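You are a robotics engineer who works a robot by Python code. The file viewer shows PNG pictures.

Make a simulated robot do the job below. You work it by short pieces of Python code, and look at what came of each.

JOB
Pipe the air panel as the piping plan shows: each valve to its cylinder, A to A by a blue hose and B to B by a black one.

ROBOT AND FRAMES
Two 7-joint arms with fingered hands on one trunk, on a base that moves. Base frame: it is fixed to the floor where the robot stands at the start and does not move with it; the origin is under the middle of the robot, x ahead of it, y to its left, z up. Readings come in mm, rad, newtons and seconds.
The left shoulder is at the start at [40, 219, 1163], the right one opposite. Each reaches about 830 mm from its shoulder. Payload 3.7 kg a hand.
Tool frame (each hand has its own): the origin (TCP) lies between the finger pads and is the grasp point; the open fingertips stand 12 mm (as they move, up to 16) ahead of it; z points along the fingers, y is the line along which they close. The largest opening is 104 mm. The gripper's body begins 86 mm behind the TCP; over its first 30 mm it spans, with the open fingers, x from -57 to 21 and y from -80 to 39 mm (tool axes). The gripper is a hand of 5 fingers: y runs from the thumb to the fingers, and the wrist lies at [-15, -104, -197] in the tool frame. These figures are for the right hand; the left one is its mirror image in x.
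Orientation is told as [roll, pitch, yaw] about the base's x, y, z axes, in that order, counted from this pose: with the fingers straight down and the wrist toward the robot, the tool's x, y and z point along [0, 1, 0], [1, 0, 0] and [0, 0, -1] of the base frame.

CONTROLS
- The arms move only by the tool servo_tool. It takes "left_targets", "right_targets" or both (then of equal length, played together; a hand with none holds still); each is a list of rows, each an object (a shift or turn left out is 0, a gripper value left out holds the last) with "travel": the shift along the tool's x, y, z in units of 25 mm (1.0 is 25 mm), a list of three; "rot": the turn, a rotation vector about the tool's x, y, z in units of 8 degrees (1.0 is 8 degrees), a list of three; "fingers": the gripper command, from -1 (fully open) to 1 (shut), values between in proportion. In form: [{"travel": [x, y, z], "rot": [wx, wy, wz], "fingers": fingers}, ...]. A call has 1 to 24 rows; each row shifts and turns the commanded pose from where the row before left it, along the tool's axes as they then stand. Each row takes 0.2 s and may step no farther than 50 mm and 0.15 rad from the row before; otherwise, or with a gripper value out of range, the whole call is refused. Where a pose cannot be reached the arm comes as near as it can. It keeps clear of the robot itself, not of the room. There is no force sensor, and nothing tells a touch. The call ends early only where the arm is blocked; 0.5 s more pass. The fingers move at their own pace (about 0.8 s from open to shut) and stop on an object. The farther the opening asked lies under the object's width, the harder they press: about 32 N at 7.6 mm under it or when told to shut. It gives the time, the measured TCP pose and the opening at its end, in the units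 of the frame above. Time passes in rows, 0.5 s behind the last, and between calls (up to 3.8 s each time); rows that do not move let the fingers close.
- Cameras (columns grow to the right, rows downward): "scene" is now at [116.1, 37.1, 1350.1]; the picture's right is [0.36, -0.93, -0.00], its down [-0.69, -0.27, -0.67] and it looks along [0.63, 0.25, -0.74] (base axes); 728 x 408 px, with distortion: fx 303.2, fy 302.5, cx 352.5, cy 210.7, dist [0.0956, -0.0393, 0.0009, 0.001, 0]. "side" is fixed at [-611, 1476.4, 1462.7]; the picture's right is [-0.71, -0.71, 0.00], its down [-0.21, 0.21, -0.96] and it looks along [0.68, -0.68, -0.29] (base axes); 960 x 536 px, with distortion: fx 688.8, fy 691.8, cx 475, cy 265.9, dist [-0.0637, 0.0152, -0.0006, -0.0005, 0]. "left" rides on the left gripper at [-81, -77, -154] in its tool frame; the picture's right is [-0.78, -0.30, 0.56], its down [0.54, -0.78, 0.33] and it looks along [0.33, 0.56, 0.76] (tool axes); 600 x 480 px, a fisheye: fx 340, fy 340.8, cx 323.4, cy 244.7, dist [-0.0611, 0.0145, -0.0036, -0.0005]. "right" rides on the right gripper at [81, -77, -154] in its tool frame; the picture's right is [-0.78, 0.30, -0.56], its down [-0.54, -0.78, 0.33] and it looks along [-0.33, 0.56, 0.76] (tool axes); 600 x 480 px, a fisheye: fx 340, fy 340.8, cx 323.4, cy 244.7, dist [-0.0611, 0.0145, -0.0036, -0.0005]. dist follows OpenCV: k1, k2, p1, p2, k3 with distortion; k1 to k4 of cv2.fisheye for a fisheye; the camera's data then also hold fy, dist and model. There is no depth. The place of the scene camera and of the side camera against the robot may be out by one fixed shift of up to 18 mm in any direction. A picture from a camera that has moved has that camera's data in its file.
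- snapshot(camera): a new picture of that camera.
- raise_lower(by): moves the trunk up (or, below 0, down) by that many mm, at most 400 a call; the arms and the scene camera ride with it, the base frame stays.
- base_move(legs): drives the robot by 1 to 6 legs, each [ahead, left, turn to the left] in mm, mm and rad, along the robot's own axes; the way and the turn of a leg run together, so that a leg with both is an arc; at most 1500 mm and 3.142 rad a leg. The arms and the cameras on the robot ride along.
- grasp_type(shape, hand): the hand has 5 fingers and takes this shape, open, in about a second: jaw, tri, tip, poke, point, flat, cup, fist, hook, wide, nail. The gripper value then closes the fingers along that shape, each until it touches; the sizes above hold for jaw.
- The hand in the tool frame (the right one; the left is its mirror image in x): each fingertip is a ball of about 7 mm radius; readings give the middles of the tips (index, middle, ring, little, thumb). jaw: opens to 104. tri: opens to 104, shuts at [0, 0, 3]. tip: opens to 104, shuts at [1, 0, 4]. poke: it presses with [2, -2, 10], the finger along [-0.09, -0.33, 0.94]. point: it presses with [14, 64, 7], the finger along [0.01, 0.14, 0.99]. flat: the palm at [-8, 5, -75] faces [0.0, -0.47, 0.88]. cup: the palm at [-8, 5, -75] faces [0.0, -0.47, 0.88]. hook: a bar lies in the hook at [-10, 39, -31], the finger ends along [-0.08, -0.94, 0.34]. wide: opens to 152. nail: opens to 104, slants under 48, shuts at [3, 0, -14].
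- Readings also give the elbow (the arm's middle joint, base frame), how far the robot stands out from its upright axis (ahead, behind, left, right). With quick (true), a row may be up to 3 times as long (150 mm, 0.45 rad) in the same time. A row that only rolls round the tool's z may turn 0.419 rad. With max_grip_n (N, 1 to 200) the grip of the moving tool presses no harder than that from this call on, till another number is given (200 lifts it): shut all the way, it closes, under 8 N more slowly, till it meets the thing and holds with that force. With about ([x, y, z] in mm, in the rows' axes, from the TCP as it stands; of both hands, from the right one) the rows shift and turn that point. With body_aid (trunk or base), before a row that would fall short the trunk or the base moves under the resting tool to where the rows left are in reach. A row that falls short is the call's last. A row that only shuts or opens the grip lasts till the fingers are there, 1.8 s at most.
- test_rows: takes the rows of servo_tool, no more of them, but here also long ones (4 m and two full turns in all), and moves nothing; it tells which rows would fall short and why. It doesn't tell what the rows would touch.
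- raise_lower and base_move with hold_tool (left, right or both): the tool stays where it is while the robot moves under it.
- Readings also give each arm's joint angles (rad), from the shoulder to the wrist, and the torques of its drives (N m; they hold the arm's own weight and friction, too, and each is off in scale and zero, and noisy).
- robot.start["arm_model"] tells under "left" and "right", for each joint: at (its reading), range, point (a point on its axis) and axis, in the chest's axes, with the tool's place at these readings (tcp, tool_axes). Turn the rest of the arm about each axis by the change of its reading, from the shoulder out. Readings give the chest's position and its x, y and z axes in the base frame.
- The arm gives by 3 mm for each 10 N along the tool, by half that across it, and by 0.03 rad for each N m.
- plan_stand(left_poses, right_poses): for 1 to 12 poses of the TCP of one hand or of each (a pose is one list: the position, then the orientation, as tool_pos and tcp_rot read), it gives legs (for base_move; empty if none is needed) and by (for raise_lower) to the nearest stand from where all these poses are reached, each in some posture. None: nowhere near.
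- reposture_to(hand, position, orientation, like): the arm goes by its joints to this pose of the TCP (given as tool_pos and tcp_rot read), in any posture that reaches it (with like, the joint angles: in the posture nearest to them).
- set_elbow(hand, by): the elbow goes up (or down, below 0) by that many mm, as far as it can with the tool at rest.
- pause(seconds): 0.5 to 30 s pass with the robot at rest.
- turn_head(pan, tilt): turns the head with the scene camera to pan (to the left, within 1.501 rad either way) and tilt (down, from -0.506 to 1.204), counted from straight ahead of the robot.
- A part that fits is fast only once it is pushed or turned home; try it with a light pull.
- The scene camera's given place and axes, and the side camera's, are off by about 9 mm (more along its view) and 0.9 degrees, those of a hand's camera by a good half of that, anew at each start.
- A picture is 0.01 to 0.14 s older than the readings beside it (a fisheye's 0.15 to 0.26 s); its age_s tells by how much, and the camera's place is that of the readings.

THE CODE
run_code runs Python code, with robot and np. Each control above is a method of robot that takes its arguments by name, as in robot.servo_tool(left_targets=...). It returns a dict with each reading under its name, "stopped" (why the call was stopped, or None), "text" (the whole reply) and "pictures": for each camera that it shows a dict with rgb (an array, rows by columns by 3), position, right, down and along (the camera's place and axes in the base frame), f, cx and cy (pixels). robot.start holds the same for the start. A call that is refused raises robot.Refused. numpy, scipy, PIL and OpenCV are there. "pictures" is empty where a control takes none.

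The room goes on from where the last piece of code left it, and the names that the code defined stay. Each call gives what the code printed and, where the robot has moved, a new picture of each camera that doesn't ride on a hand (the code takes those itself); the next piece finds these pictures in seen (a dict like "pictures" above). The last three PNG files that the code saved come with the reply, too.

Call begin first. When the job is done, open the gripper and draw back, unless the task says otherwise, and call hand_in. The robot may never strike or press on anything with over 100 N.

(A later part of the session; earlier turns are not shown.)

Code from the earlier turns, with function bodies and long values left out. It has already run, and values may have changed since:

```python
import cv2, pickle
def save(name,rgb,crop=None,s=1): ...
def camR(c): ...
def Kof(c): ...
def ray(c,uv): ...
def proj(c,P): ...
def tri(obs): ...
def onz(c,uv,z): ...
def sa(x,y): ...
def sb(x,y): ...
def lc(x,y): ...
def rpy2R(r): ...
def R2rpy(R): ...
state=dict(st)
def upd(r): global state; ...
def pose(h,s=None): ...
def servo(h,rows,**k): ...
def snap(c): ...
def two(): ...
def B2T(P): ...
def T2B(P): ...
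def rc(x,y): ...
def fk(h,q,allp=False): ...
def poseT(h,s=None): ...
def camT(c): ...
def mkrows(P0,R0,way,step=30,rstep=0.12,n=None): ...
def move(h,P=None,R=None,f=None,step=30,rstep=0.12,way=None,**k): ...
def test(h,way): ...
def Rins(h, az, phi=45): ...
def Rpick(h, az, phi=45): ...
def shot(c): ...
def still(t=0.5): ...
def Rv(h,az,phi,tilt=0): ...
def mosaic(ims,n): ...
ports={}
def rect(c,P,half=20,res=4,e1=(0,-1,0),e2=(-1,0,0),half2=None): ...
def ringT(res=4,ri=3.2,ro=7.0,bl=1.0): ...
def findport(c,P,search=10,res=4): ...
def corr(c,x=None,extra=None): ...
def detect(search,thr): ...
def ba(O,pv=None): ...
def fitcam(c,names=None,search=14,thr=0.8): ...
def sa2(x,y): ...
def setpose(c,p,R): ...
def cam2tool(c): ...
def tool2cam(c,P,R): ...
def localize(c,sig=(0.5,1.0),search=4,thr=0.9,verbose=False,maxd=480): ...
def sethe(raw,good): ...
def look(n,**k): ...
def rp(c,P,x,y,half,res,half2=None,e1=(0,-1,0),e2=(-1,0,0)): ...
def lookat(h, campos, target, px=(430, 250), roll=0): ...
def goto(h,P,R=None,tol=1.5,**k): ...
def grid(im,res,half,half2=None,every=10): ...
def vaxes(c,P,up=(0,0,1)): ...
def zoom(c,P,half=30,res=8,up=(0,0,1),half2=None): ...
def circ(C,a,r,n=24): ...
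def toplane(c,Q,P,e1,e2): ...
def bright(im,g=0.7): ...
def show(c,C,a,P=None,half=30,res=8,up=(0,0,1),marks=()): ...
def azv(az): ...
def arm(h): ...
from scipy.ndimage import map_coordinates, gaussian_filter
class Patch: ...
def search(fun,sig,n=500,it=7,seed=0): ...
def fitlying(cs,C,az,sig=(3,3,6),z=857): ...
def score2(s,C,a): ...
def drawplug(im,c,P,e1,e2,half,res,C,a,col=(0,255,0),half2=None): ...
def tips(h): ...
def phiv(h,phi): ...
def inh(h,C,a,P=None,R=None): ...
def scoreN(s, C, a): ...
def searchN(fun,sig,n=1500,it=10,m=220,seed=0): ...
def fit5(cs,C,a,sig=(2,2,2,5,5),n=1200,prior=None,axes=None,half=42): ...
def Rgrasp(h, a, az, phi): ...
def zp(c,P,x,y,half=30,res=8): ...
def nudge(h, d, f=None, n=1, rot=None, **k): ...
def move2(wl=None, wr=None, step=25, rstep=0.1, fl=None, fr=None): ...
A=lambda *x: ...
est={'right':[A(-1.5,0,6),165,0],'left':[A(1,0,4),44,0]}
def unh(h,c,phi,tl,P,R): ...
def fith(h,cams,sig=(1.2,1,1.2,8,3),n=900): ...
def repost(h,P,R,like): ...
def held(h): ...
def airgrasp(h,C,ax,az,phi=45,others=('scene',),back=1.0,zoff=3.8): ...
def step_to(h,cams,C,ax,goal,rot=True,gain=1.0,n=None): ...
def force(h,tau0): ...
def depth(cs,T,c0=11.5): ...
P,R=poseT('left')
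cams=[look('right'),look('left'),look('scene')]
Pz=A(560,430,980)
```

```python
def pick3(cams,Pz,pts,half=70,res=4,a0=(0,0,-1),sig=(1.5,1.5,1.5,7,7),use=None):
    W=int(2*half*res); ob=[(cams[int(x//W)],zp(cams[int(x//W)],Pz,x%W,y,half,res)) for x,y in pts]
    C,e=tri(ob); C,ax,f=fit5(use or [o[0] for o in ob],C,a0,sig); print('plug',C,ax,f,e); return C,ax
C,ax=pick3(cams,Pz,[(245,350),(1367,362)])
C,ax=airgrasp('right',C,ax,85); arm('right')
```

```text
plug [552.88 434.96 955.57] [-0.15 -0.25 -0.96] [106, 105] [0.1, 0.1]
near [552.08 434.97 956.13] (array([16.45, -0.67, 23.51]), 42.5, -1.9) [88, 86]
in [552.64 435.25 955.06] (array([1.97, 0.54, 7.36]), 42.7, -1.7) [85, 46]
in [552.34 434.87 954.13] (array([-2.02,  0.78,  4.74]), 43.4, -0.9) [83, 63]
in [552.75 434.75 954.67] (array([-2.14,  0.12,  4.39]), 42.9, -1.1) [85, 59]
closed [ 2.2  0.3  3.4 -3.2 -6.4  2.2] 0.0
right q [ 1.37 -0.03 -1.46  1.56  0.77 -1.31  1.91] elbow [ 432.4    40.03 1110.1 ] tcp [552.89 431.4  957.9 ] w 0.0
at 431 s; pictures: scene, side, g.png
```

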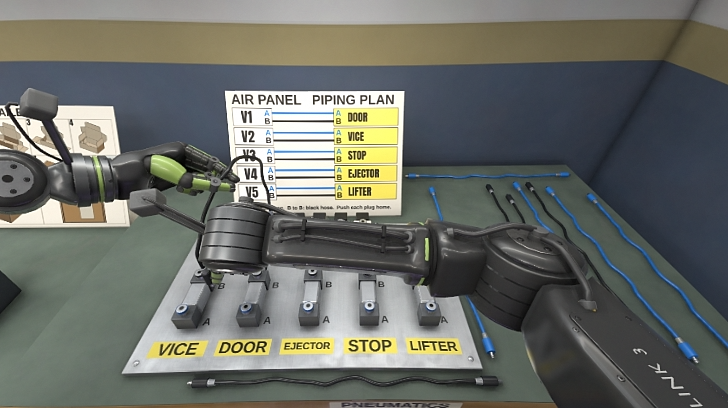

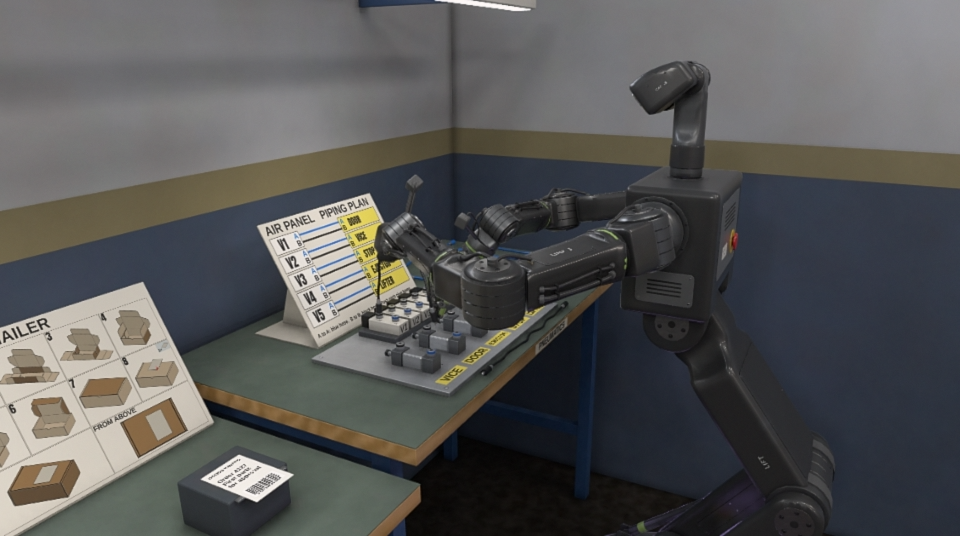

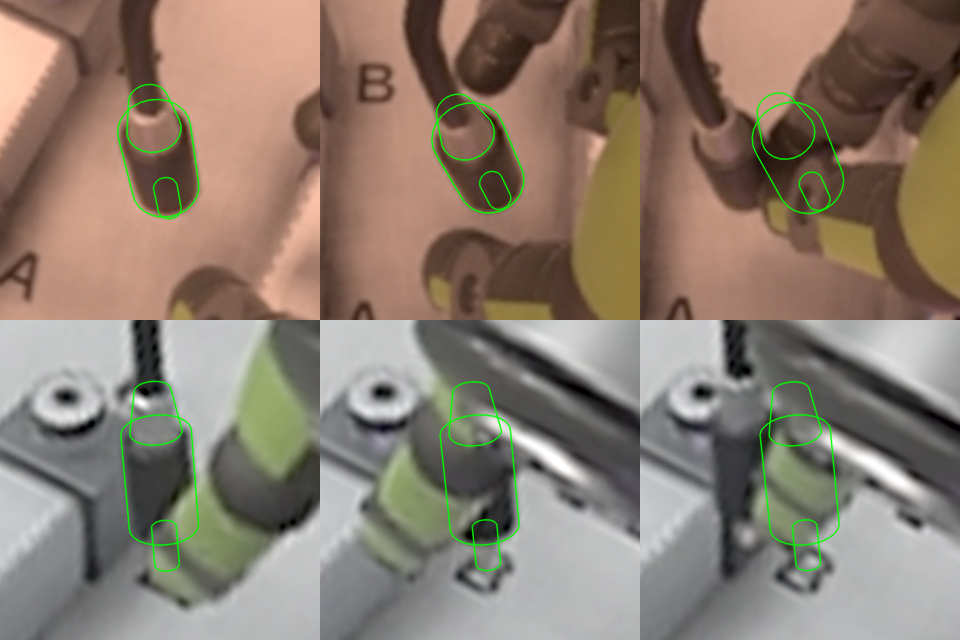

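```python
servo('right',[{'fingers':0.42}]); P,R=poseT('right'); move('right',P+A(-5,-45,15),step=10)
for ff in(0.5,0.58,0.65,0.72,0.8,0.42):
    t0=state['time']; servo('right',[{'fingers':ff}]); print(ff,round(state['time']-t0,1),tips('right')[0].ravel(),state['right_grip_width'])
for i in range(3):
    t0=state['time']; servo('right',[{'fingers':1}],max_grip_n=4); print('slow',round(state['time']-t0,1),tips('right')[0].ravel(),state['right_grip_width'])
servo('right',[{'fingers':0.42}],max_grip_n=200); print(tips('right')[0].ravel(),state['right_grip_width'])
print(state['text'][-600:])
```

```text
0.5 0.9 [  0.1  20.    3.5  -0.4 -20.1   3.2] 24.5
0.58 0.5 [ -0.2  18.1   4.1  -0.2 -18.7   2.4] 22.5
0.65 0.9 [ -0.5  14.8   4.4   0.  -14.5   3.1] 15.1
0.72 0.3 [ -0.5  14.8   4.4  -0.4 -15.7   2.6] 15.1
0.8 0.9 [  1.6   7.9   2.8  -0.2 -10.5   1.8] 8.9
0.42 0.8 [  0.1  21.9   4.2  -0.1 -23.7   3. ] 29.2
slow 1.7 [ 1.8  4.5  4.3 -0.9 -7.4  2.8] 0.2
slow 0.7 [ 1.8  4.5  4.3  0.1 -6.8  3.8] 0.2
slow 0.8 [ 1.7  3.1  4.2  0.7 -8.3  4.9] 0.2
[ -0.3  22.4   4.1   0.2 -23.2   3.5] 27.3
.8, -46.8], [-25.6, -7.3, -55.2], [-36.2, -8.4, -61.6], [0.2, -23.2, 3.5]]
right_joint angles: [1.377, 0.113, -1.419, 1.724, 0.803, -1.356, 1.901]
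right_joint torques: [15.89, -1.07, 7.58, 1.55, -0.78, 0.39, 0.04]
right_elbow: [416.5, 117.7, 1110.6]
right joints allow a turn about the tool's z of: [1.92, -1.047]
trunk travel left (down, up): [-403.0, 68.0]
robot x, y, heading: [16.6, 246.9, 0.286]
stands out: [582.0, 340.0, 576.0, 288.0]
chest position: [13.3, 248.0, 1167.9]
chest axes: [[0.9588, 0.2841, -0.0023], [-0.2841, 0.9588, -0.0019], [0.0017, 0.0025, 1.0]]
head pan, tilt: [-0.002, 0.7]
at 446 s; pictures: scene, side
```

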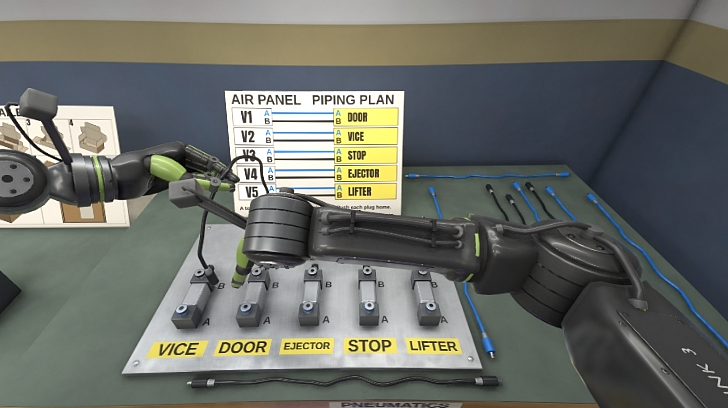

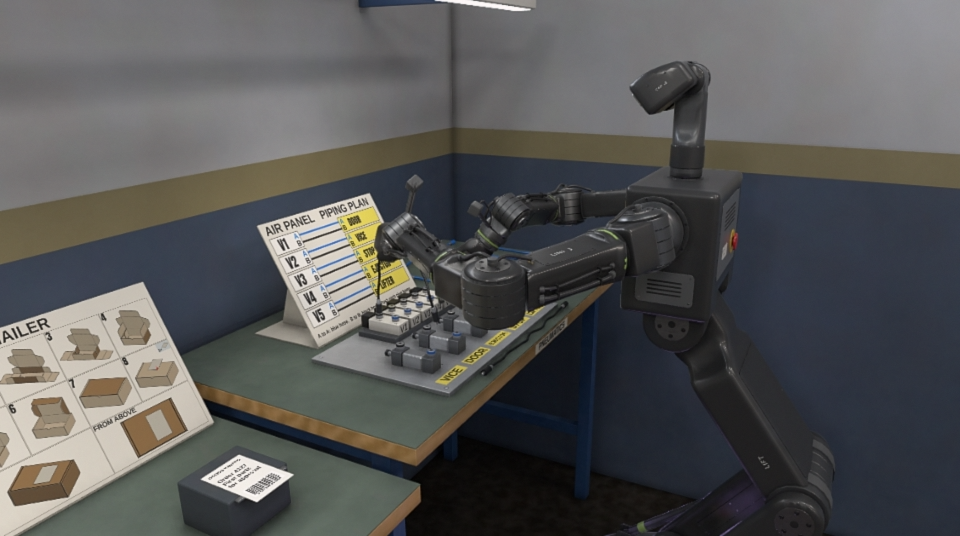

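```python
P0=cam2tool(look('right'))[0]
for d in([0,0,0],[0,1,0],[0,0,0],[0,1,0],[0,1,0],[0,-1,0],[0,-1,0],[0,0,0],[0,-1,0],[1.5,0,0],[0,0,0],[-1.5,0,0],[0,0,-1.5],[0,0,1.5]):
    t0=state['time']; nudge('right',d); dt=state['time']-t0; c=look('right'); P1=cam2tool(c)[0]; 
    c2=look('right'); P2=cam2tool(c2)[0]; print(d,round(dt,1),P1-P0,P2-P1,c['nports']); P0=P2
```

```text
[0, 0, 0] 0.3 [ 0.    0.01 -0.01] [ 0.   -0.    0.01] 8
[0, 1, 0] 0.4 [0.   0.03 0.01] [0. 0. 0.] 8
[0, 0, 0] 0.3 [ 0.07  1.14 -0.13] [-0.    0.    0.01] 8
[0, 1, 0] 0.5 [ 0.01  0.07 -0.17] [-0.  0.  0.] 8
[0, 1, 0] 0.6 [ 0.29  2.63 -0.25] [-0.   -0.01  0.  ] 8
[0, -1, 0] 0.7 [ 0.29 -0.15  0.16] [-0.01 -0.   -0.  ] 8
[0, -1, 0] 0.4 [-0.19 -0.01  0.4 ] [ 0.    0.01 -0.  ] 8
[0, 0, 0] 0.3 [-0.   -0.92 -1.11] [ 0.01 -0.    0.  ] 8
[0, -1, 0] 0.5 [ 0.01 -0.18 -0.01] [-0.  0.  0.] 8
[1.5, 0, 0] 0.6 [ 1.22 -1.86  0.74] [-0.   -0.    0.01] 8
[0, 0, 0] 0.3 [ 0.73 -0.02 -0.18] [-0.01  0.    0.01] 8
[-1.5, 0, 0] 0.6 [-1.03  0.18 -0.2 ] [ 0.  0. -0.] 8
[0, 0, -1.5] 0.7 [-1.05  0.77 -0.67] [-0.    0.    0.01] 8
[0, 0, 1.5] 0.4 [ 0.03 -0.02 -1.05] [ 0.01 -0.   -0.  ] 8
at 452 s; pictures: scene, side
```

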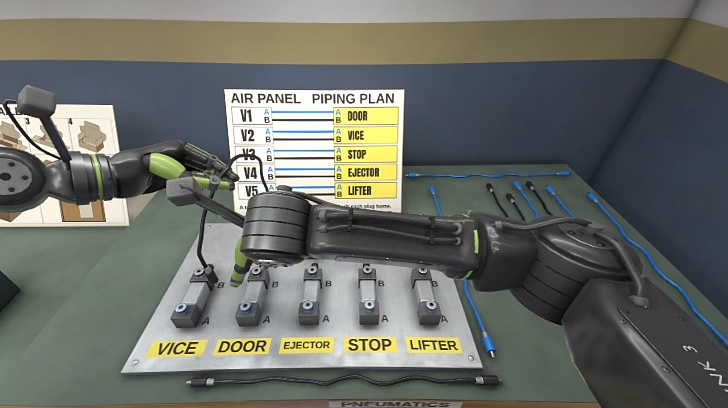

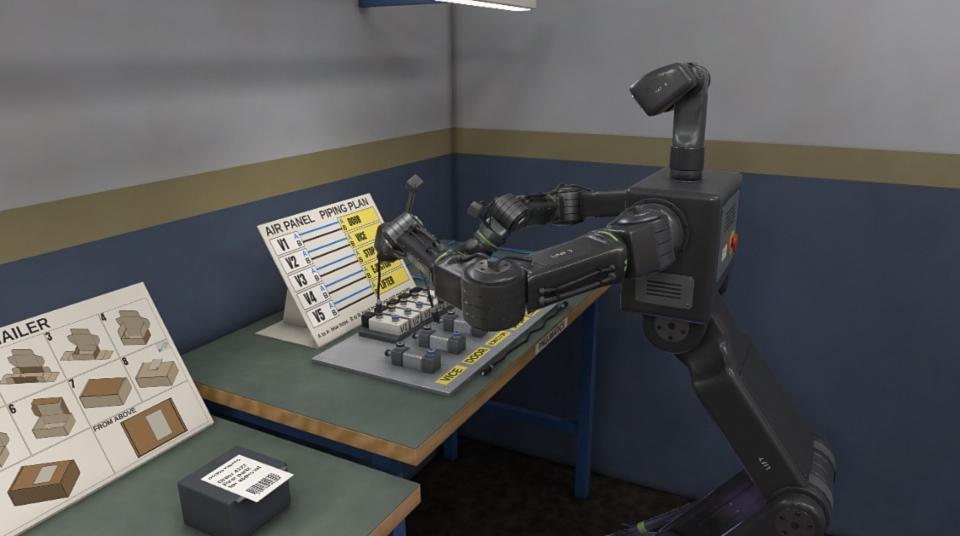

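```python
def looks(*names):
    still(0.6); return [look(n) for n in names]
def airgrasp(h,C,ax,az,phi=45,others=('scene',),back=1.0,zoff=3.3,away=28):
    ims=[]
    Rg=Rgrasp(h,ax,az,phi); hv=Rg@(np.array([np.cos(np.radians(phi))*(1 if h=='right' else -1),0,np.sin(np.radians(phi))]))
    G=C-back*ax-Rg@A(0,0,zoff)
    goto(h,G-away*hv,Rg,f=0.42,tol=4)
    cams=looks(h,*others); P,R=cam2tool(cams[0])
    C,ax,f=fit5(cams,C,ax,(2,2,1,3,3)); print('near',C,inh(h,C,ax,P,R),f); ims.append(np.vstack([show(c,C,ax,half=32,res=5) for c in cams]))
    G=C-back*ax-R@A(0,0,zoff); nudge(h,G-P,n=3)
    for i in range(4):
        cams=looks(h,*others); P,R=cam2tool(cams[0])
        C,ax,f=fit5(cams,C,ax,(.8,.8,.3,1.5,1.5),500,prior=lambda X:(X[:,2]/.3)**2+(X[:,3]/1.5)**2+(X[:,4]/1.5)**2); G=C-back*ax-R@A(0,0,zoff); e=G-P; print('in',C,inh(h,C,ax,P,R),f)
        if abs(e@hv)<0.6 and np.linalg.norm(e)<1.4: break
        nudge(h,e)
    ims.append(np.vstack([show(c,C,ax,half=32,res=5) for c in cams]))
    servo(h,[{'fingers':1}],max_grip_n=4); cams=looks(h,*others); print('soft',tips(h)[0].ravel(),state[h+'_grip_width'])
    ims.append(np.vstack([show(c,C,ax,half=32,res=5) for c in cams]))
    ok=held(h)>18
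    if ok:
        servo(h,[{'fingers':1},{}],max_grip_n=200); cams=looks(h,*others); P,R=cam2tool(cams[0]); est[h]=list(inh(h,C,ax,P,R))
        ims.append(np.vstack([show(c,C,ax,half=32,res=5) for c in cams])); print('closed',tips(h)[0].ravel(),state[h+'_grip_width']); ok=held(h)>17
    save('g.png',np.hstack(ims)); return ok
still(2); cams=looks('right','scene'); C,ax,f=fit5(cams,C,ax,(3,3,2,4,4),2500); print(C,ax,f)
ok=airgrasp('right',C,ax,90); print(ok)
```

```text
[552.11 441.79 952.47] [-0.17 -0.2  -0.96] [83, 107]
near [551.81 441.77 952.84] (array([20.13, -2.28, 23.15]), 45.4, -0.4) [85, 105]
in [551.84 441.7  952.69] (array([-1.61,  0.79,  3.88]), 45.4, -0.9) [83, 52]
in [551.91 441.72 952.67] (array([-0.45,  0.44,  3.98]), 45.2, -0.9) [86, 53]
soft [  1.1  11.2   4.4   0.1 -12.7   3.4] 4.7
closed [  0.8  10.4   4.9  -0.1 -10.6   3.3] 3.4
True
at 463 s; pictures: scene, side, g.png
```

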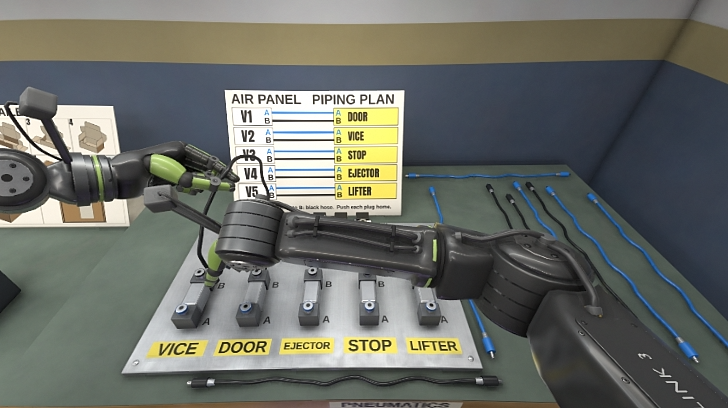

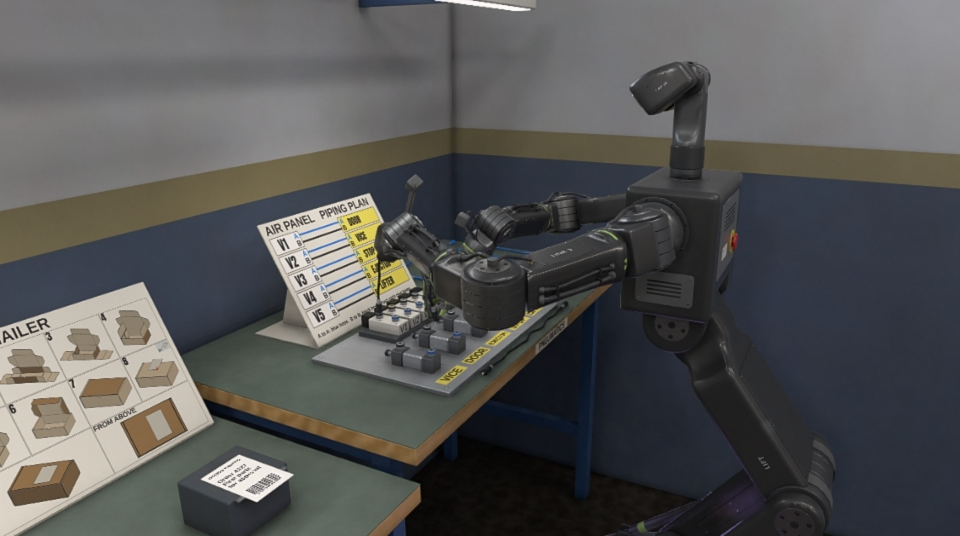

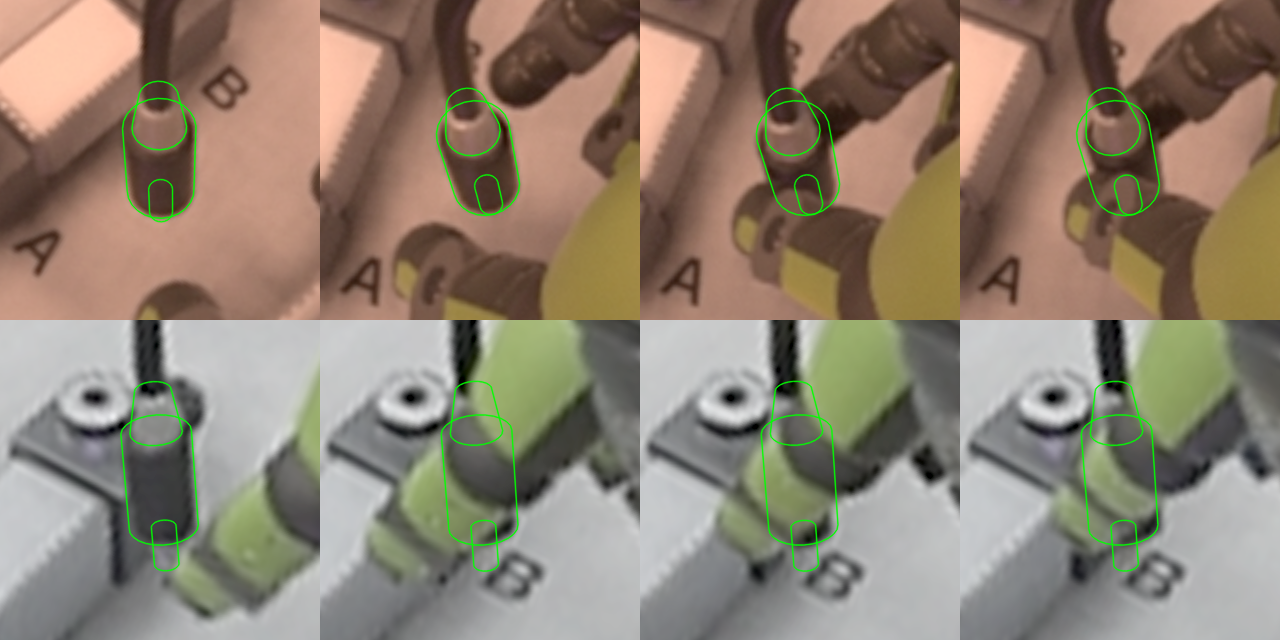

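```python
def campose(T,beta=125,dist=225,hh=140,px=(510,300),roll=0,h='left'):
    return lookat(h,T+dist*azv(beta)+A(0,0,hh),T+A(0,0,15),px,roll)
T=ports['DOORB']; Pc,Rc=campose(T); print(Pc,Pc+Rc@A(15,-104,-197))
P,R=poseT('left'); move('left',P+A(0,25,-10),f=0.3,step=8); move('left',P+A(0,110,-15),step=20)
print(test('left',[(Pc,Rc)])[:100])
Rr=Rins('right',90,45)
move2([(Pc,Rc)],[(T+A(0,-2,42),Rr)],fl=0.9,step=15); arm('left'); arm('right')
cams=looks('right','left','scene')
C,ax,f,vis=fith('right',cams,(1.2,1.2,1.2,6,4)); print(C,ax,est['right'],f,'tip-port',C+20*ax-T)
save('a.png',np.hstack([show(c,C,ax,P=T+A(0,0,25),half=36,res=6,marks=[T]) for c in cams])); save('b.png',cams[1]['rgb'],None,1.0)
```

```text
[627.6  529.01 960.42] [ 477.34  685.56 1013.  ]
every row is in reach
left fingertips at the last pose, as now bent (base frame): [[467.0, 688.0, 97
left q [ 0.3   1.14 -0.41  1.64  2.5  -0.44 -0.91] elbow [ 185.05  733.55 1039.5 ] tcp [626.52 527.89 963.4 ] w 5.1
right q [ 1.21  0.23 -1.42  1.63  0.58 -0.88  1.84] elbow [ 416.43  -41.26 1057.3 ] tcp [602.46 392.09 945.2 ] w 3.0
[603.39 389.47 940.14] [ 0.05 -0.08 -1.  ] [array([-4.29,  0.85,  2.38]), 49.5, 3.0] [35, 49, 55] tip-port [ 0.29 -4.29 17.13]
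at 470 s; pictures: scene, side, a.png, b.png
```

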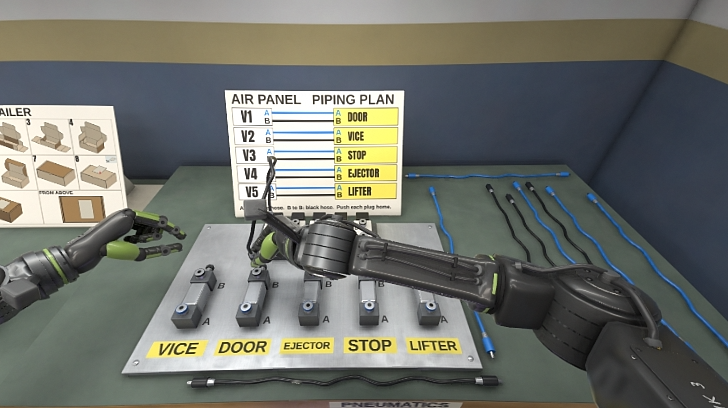

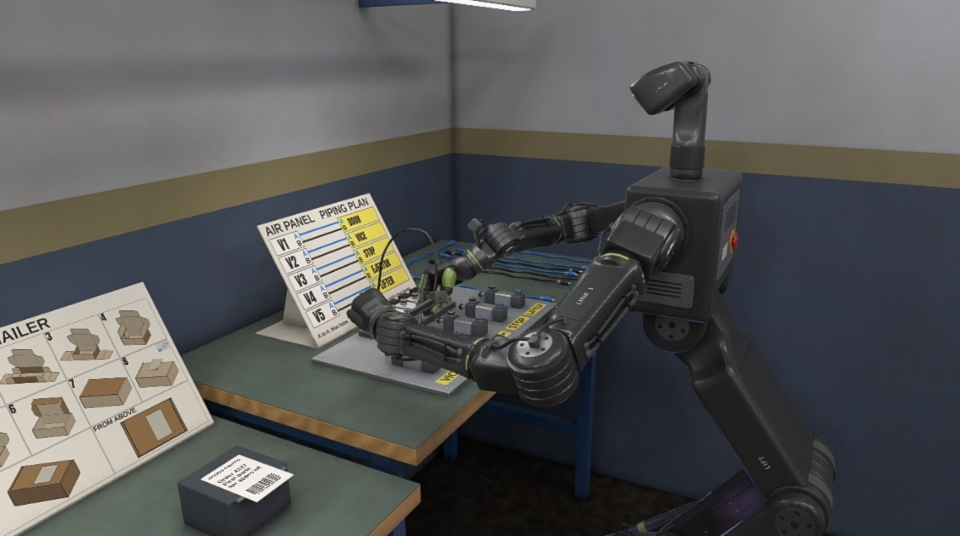

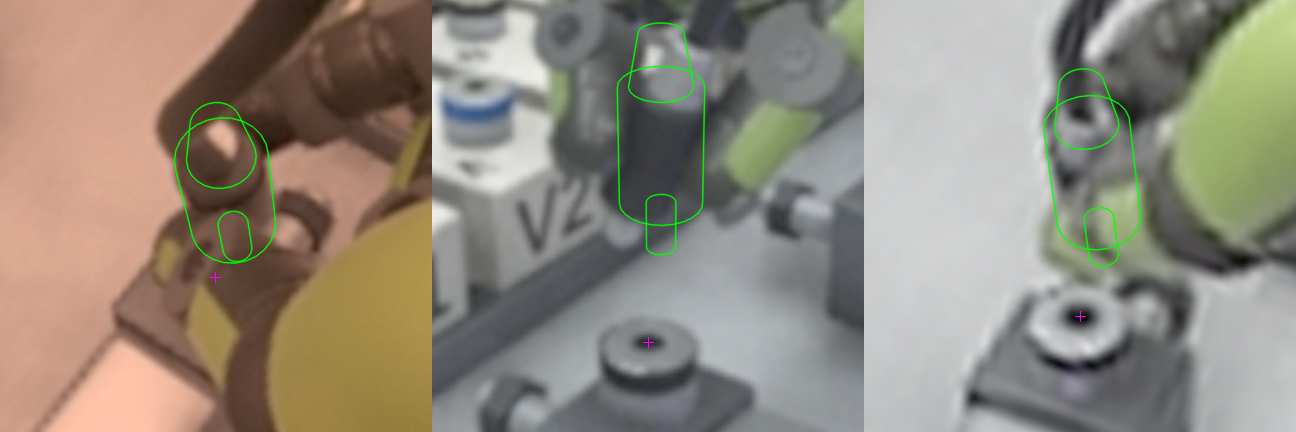

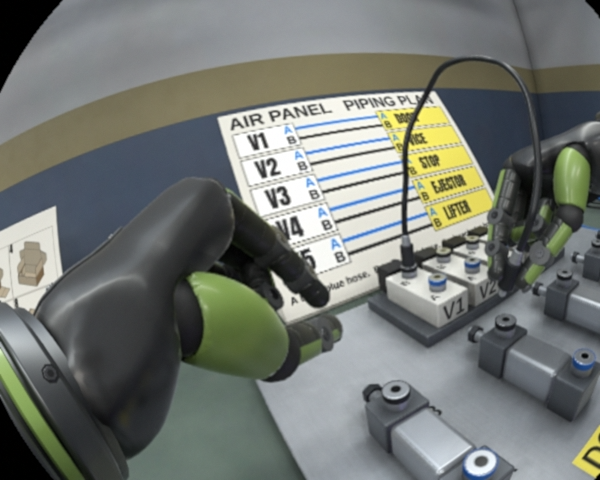

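```python
_oi=Patch.__init__
def _init(s,c,P,half=42,res=4):
    _oi(s,c,P,half,res); im=255*(rect(c,P,half,res,s.e1,s.e2).astype(np.float32)/255)**0.6
    s.I=gaussian_filter(im[...,0],1.5)   # red channel: dark on black and blue bodies, bright on metal
Patch.__init__=_init
_edge=scoreN
def scoreN(s,C,a):
    w=C-s.c['position']; w=w/np.linalg.norm(w,axis=1)[:,None]; n=np.cross(a,w); sn=np.linalg.norm(n,axis=1)[:,None]; n=n/sn; m=np.cross(n,a); cs=(a*w).sum(1)
    def samp(L):
        Q=np.stack([C+a*t+n*l-m*r_ for t,l,r_ in L],1); q=s.px(Q.reshape(-1,3)).reshape(len(C),-1,2).astype(np.float32)
        return cv2.remap(s.I,q[...,0],q[...,1],cv2.INTER_LINEAR)
    B=samp([(t,l,np.sqrt(49-l*l)) for t in(-8,-3,3,8) for l in(-4,0,4)]); Fe=samp([(t,l,4.2) for t in(-13,-16,-19) for l in(-1.5,1.5)]); St=samp([(t,0,2.4) for t in(15,16.5,18)])
    b=np.median(B,1)[:,None]; vs=np.clip((15.5-11-4.5*np.maximum(cs,0)/sn[:,0])/2+.5,0,1)
    return _edge(s,C,a)+2.5*np.tanh((Fe-b)/25).sum(1)+3*vs*np.tanh((St-b)/25).sum(1)
def fith(h,cams,sig=(1,1,1,8,8),n=2500):
    own=[c for c in cams if c['name']==h][0]; P,R=cam2tool(own); C,ax=unh(h,*est[h],P,R); c0=np.array(est[h][0]); t=ax@R
    vis=[c for c in cams if (lambda u:10<u[0]<c['rgb'].shape[1]-10 and 10<u[1]<c['rgb'].shape[0]-10)(proj(c,C))]
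    def prior(X):
        d=c0+X[:,:3]-A(0,0.2,3.9); al=d@t; pe=d-al[:,None]*t; return 1.2*(pe**2).sum(1)+0.3*(al-0.5)**2
    C,ax,f=fit5(vis,C,ax,sig,n,prior=prior,axes=R); est[h]=list(inh(h,C,ax,P,R)); return C,ax,f,vis
est['right']=[A(-.5,0.2,4.2),45,10]
C,ax,f,vis=fith('right',cams,(1,1,1,10,12),4000); print(C,ax,est['right'],f,'tip-port',C+20*ax-T)
im=np.hstack([show(c,C,ax,P=T+A(0,0,25),half=36,res=6,marks=[T]) for c in cams])
cams=looks('right','left','scene')
C,ax,f,vis=fith('right',cams); print(state['time'],C,ax,est['right'],f,'tip-port',C+20*ax-T,tips('right')[0].ravel())
save('a.png',np.vstack([im,np.hstack([show(c,C,ax,P=T+A(0,0,25),half=36,res=6,marks=[T]) for c in cams])]))
```

```text
[605.35 393.57 941.88] [ 0.43  0.25 -0.87] [array([-0.16,  2.82,  4.03]), 28.7, 25.7] [49, 78, 35] tip-port [ 9.89  6.46 21.47]
473.0 [603.94 392.81 940.87] [-0.   -0.05 -1.  ] [array([-1.37,  1.41,  4.08]), 47.6, -0.0] [33, 46, 34] tip-port [-0.21 -0.3  17.8 ] [  5.1 -15.8  -7.   18.9  20.4 -12.8]
at 473 s; pictures: scene, side, a.png
```

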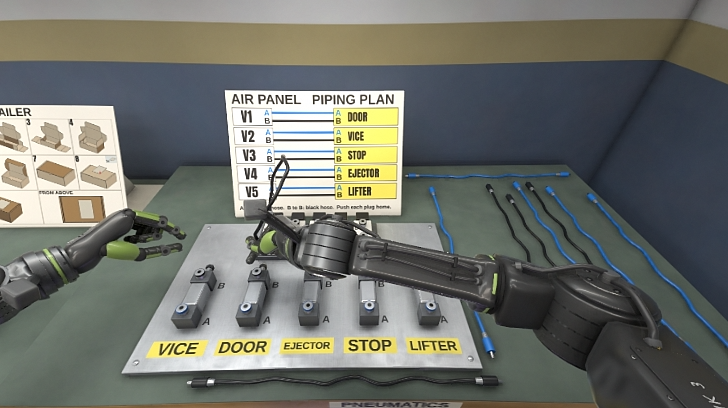

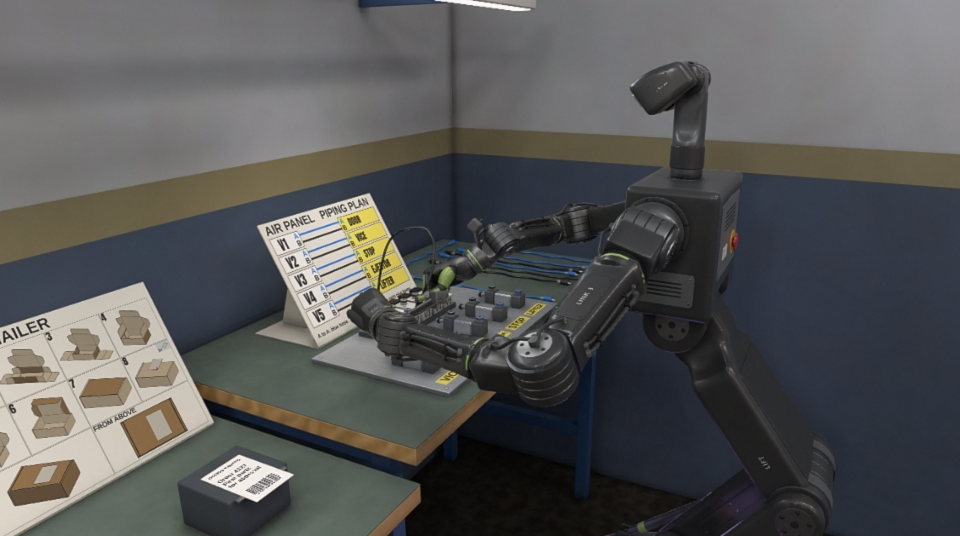

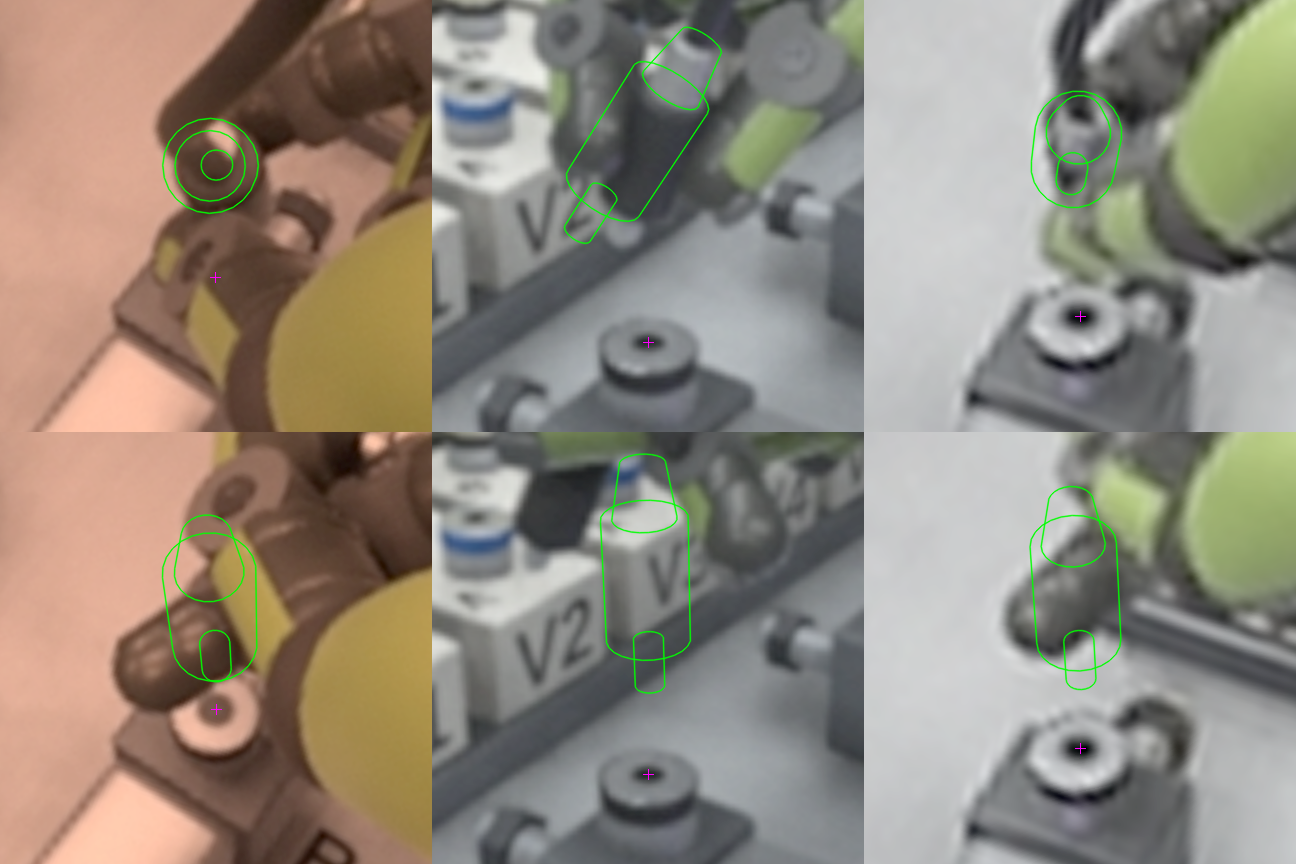

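```python
servo('right',[{'fingers':0.95}],max_grip_n=4)
cams=looks('right','left','scene'); print(tips('right')[0].ravel())
save('a.png',np.hstack([bright(zoom(c,T+A(20,0,60),130,2)) for c in cams]))
```

```text
[ 2.   0.4  2.2 12.8  5.4 -1.9]
at 475 s; pictures: scene, side, a.png
```

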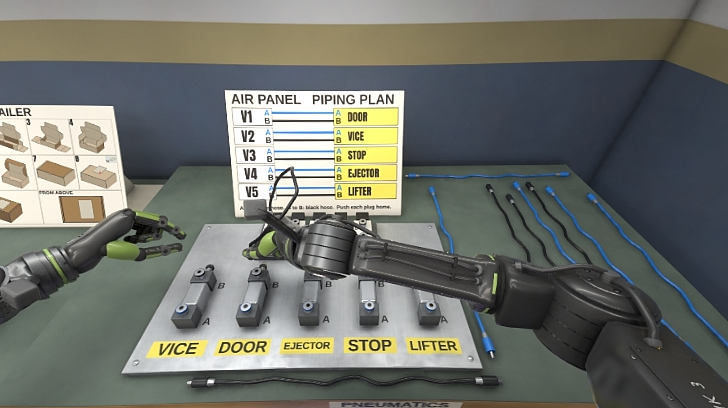

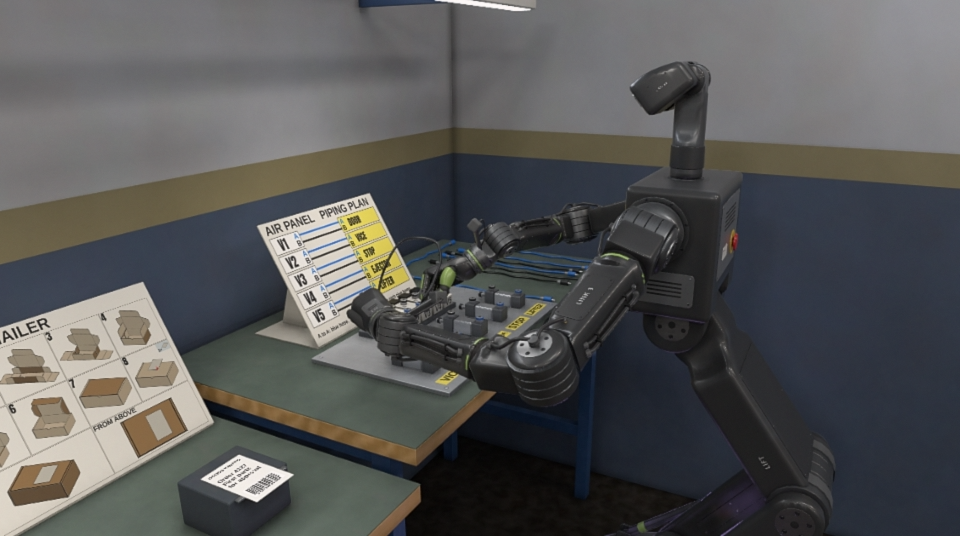

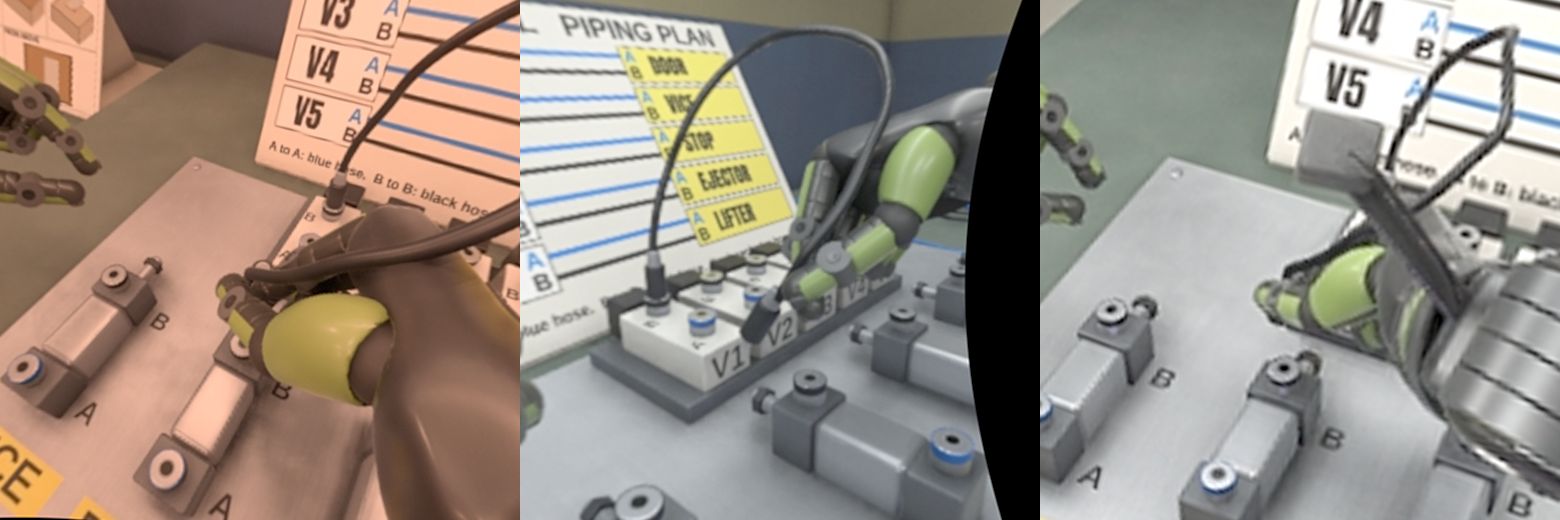

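```python
move('right',A(545,395,960),step=8); cams=looks('right','left','scene')
Pz=A(640,390,1050)
save('a.png',np.hstack([bright(zoom(c,Pz,140,2)) for c in cams]))
```

```text
at 478 s; pictures: scene, side, a.png
```

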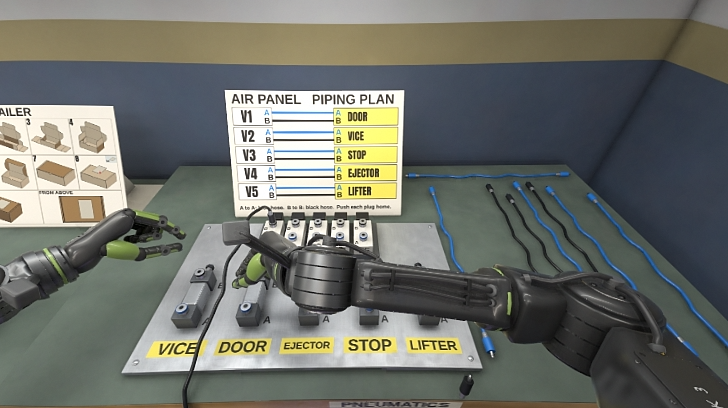

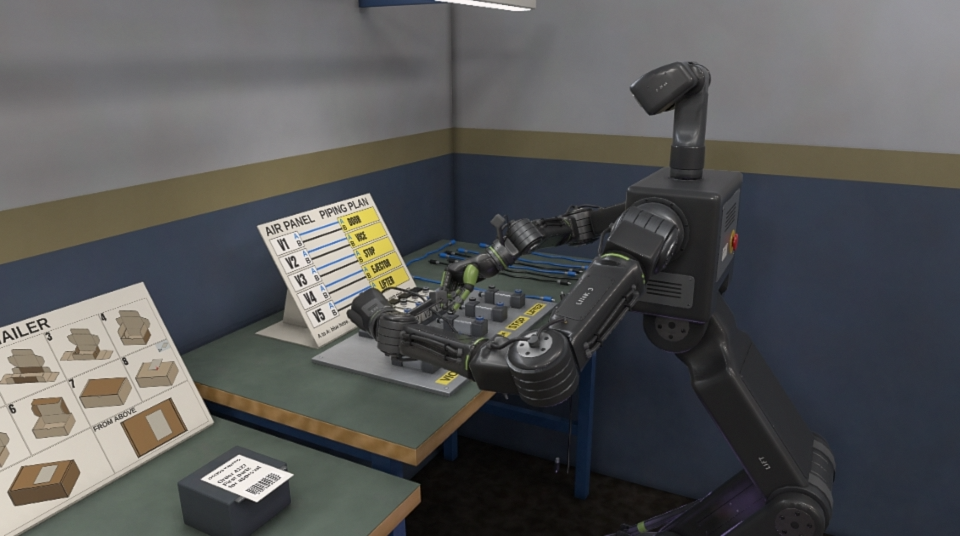

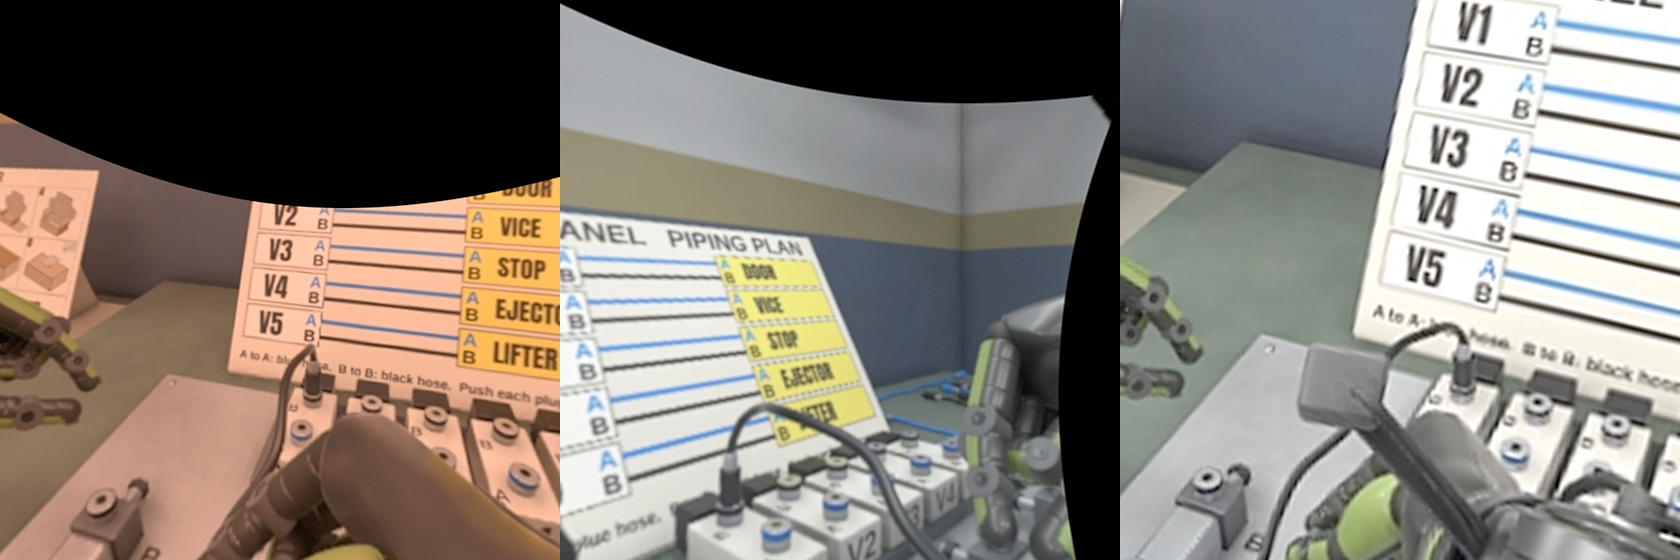

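```python
r=upd(robot.turn_head(pan=0,tilt=1.2)); 
sc=corr(shot('scene')); save('a.png',bright(sc['rgb']),None,1.5)
```

```text
at 481 s; pictures: scene, side, a.png
```

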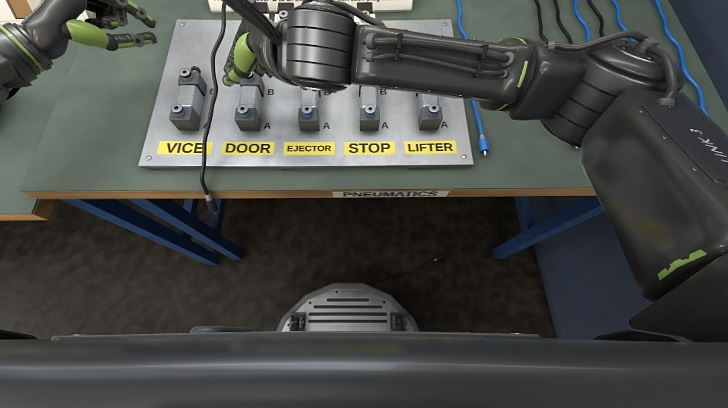

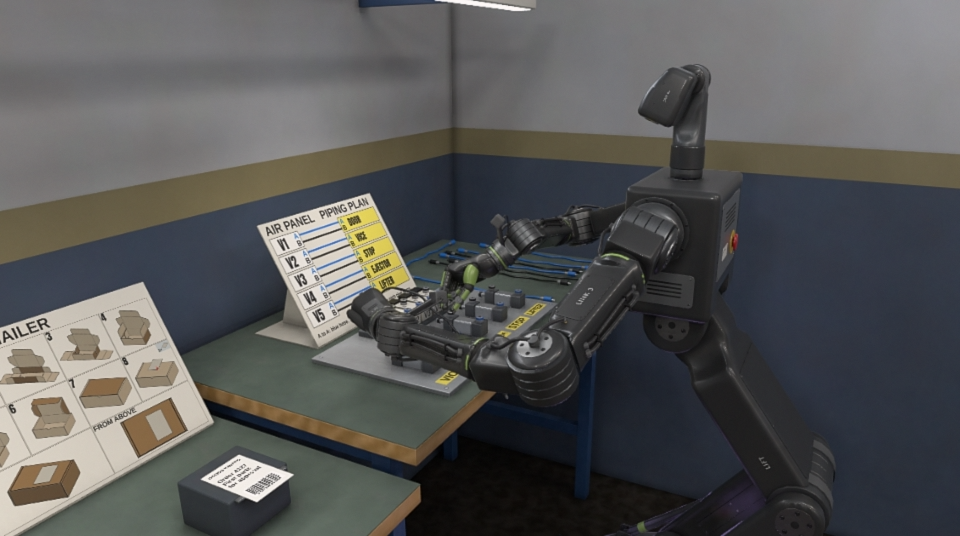

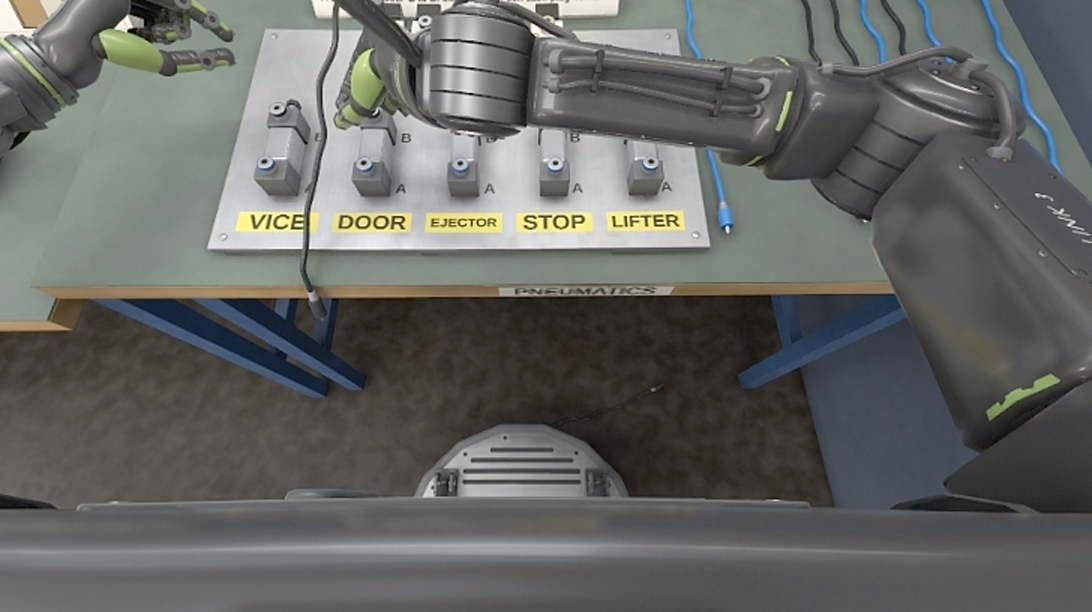

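```python
print('floor plug',onz(sc,(438,257),7),onz(sc,(372,284),3))
r=upd(robot.turn_head(pan=0,tilt=0.75))
move('right',way=[(A(545,360,1010),Rins('right',90,45)),(A(620,230,1000),Rins('right',90,45))],f=0.42)
cams=looks('right','left','scene')
Pz=A(670,400,930)
save('a.png',np.hstack([bright(zoom(c,Pz,90,3)) for c in cams]))
```

```text
floor plug [ 479.35 -157.67    7.  ] [366.14 130.17   3.  ]
miss right [-1.11  1.62 -3.9 ] 0.3
at 485 s; pictures: scene, side, a.png
```

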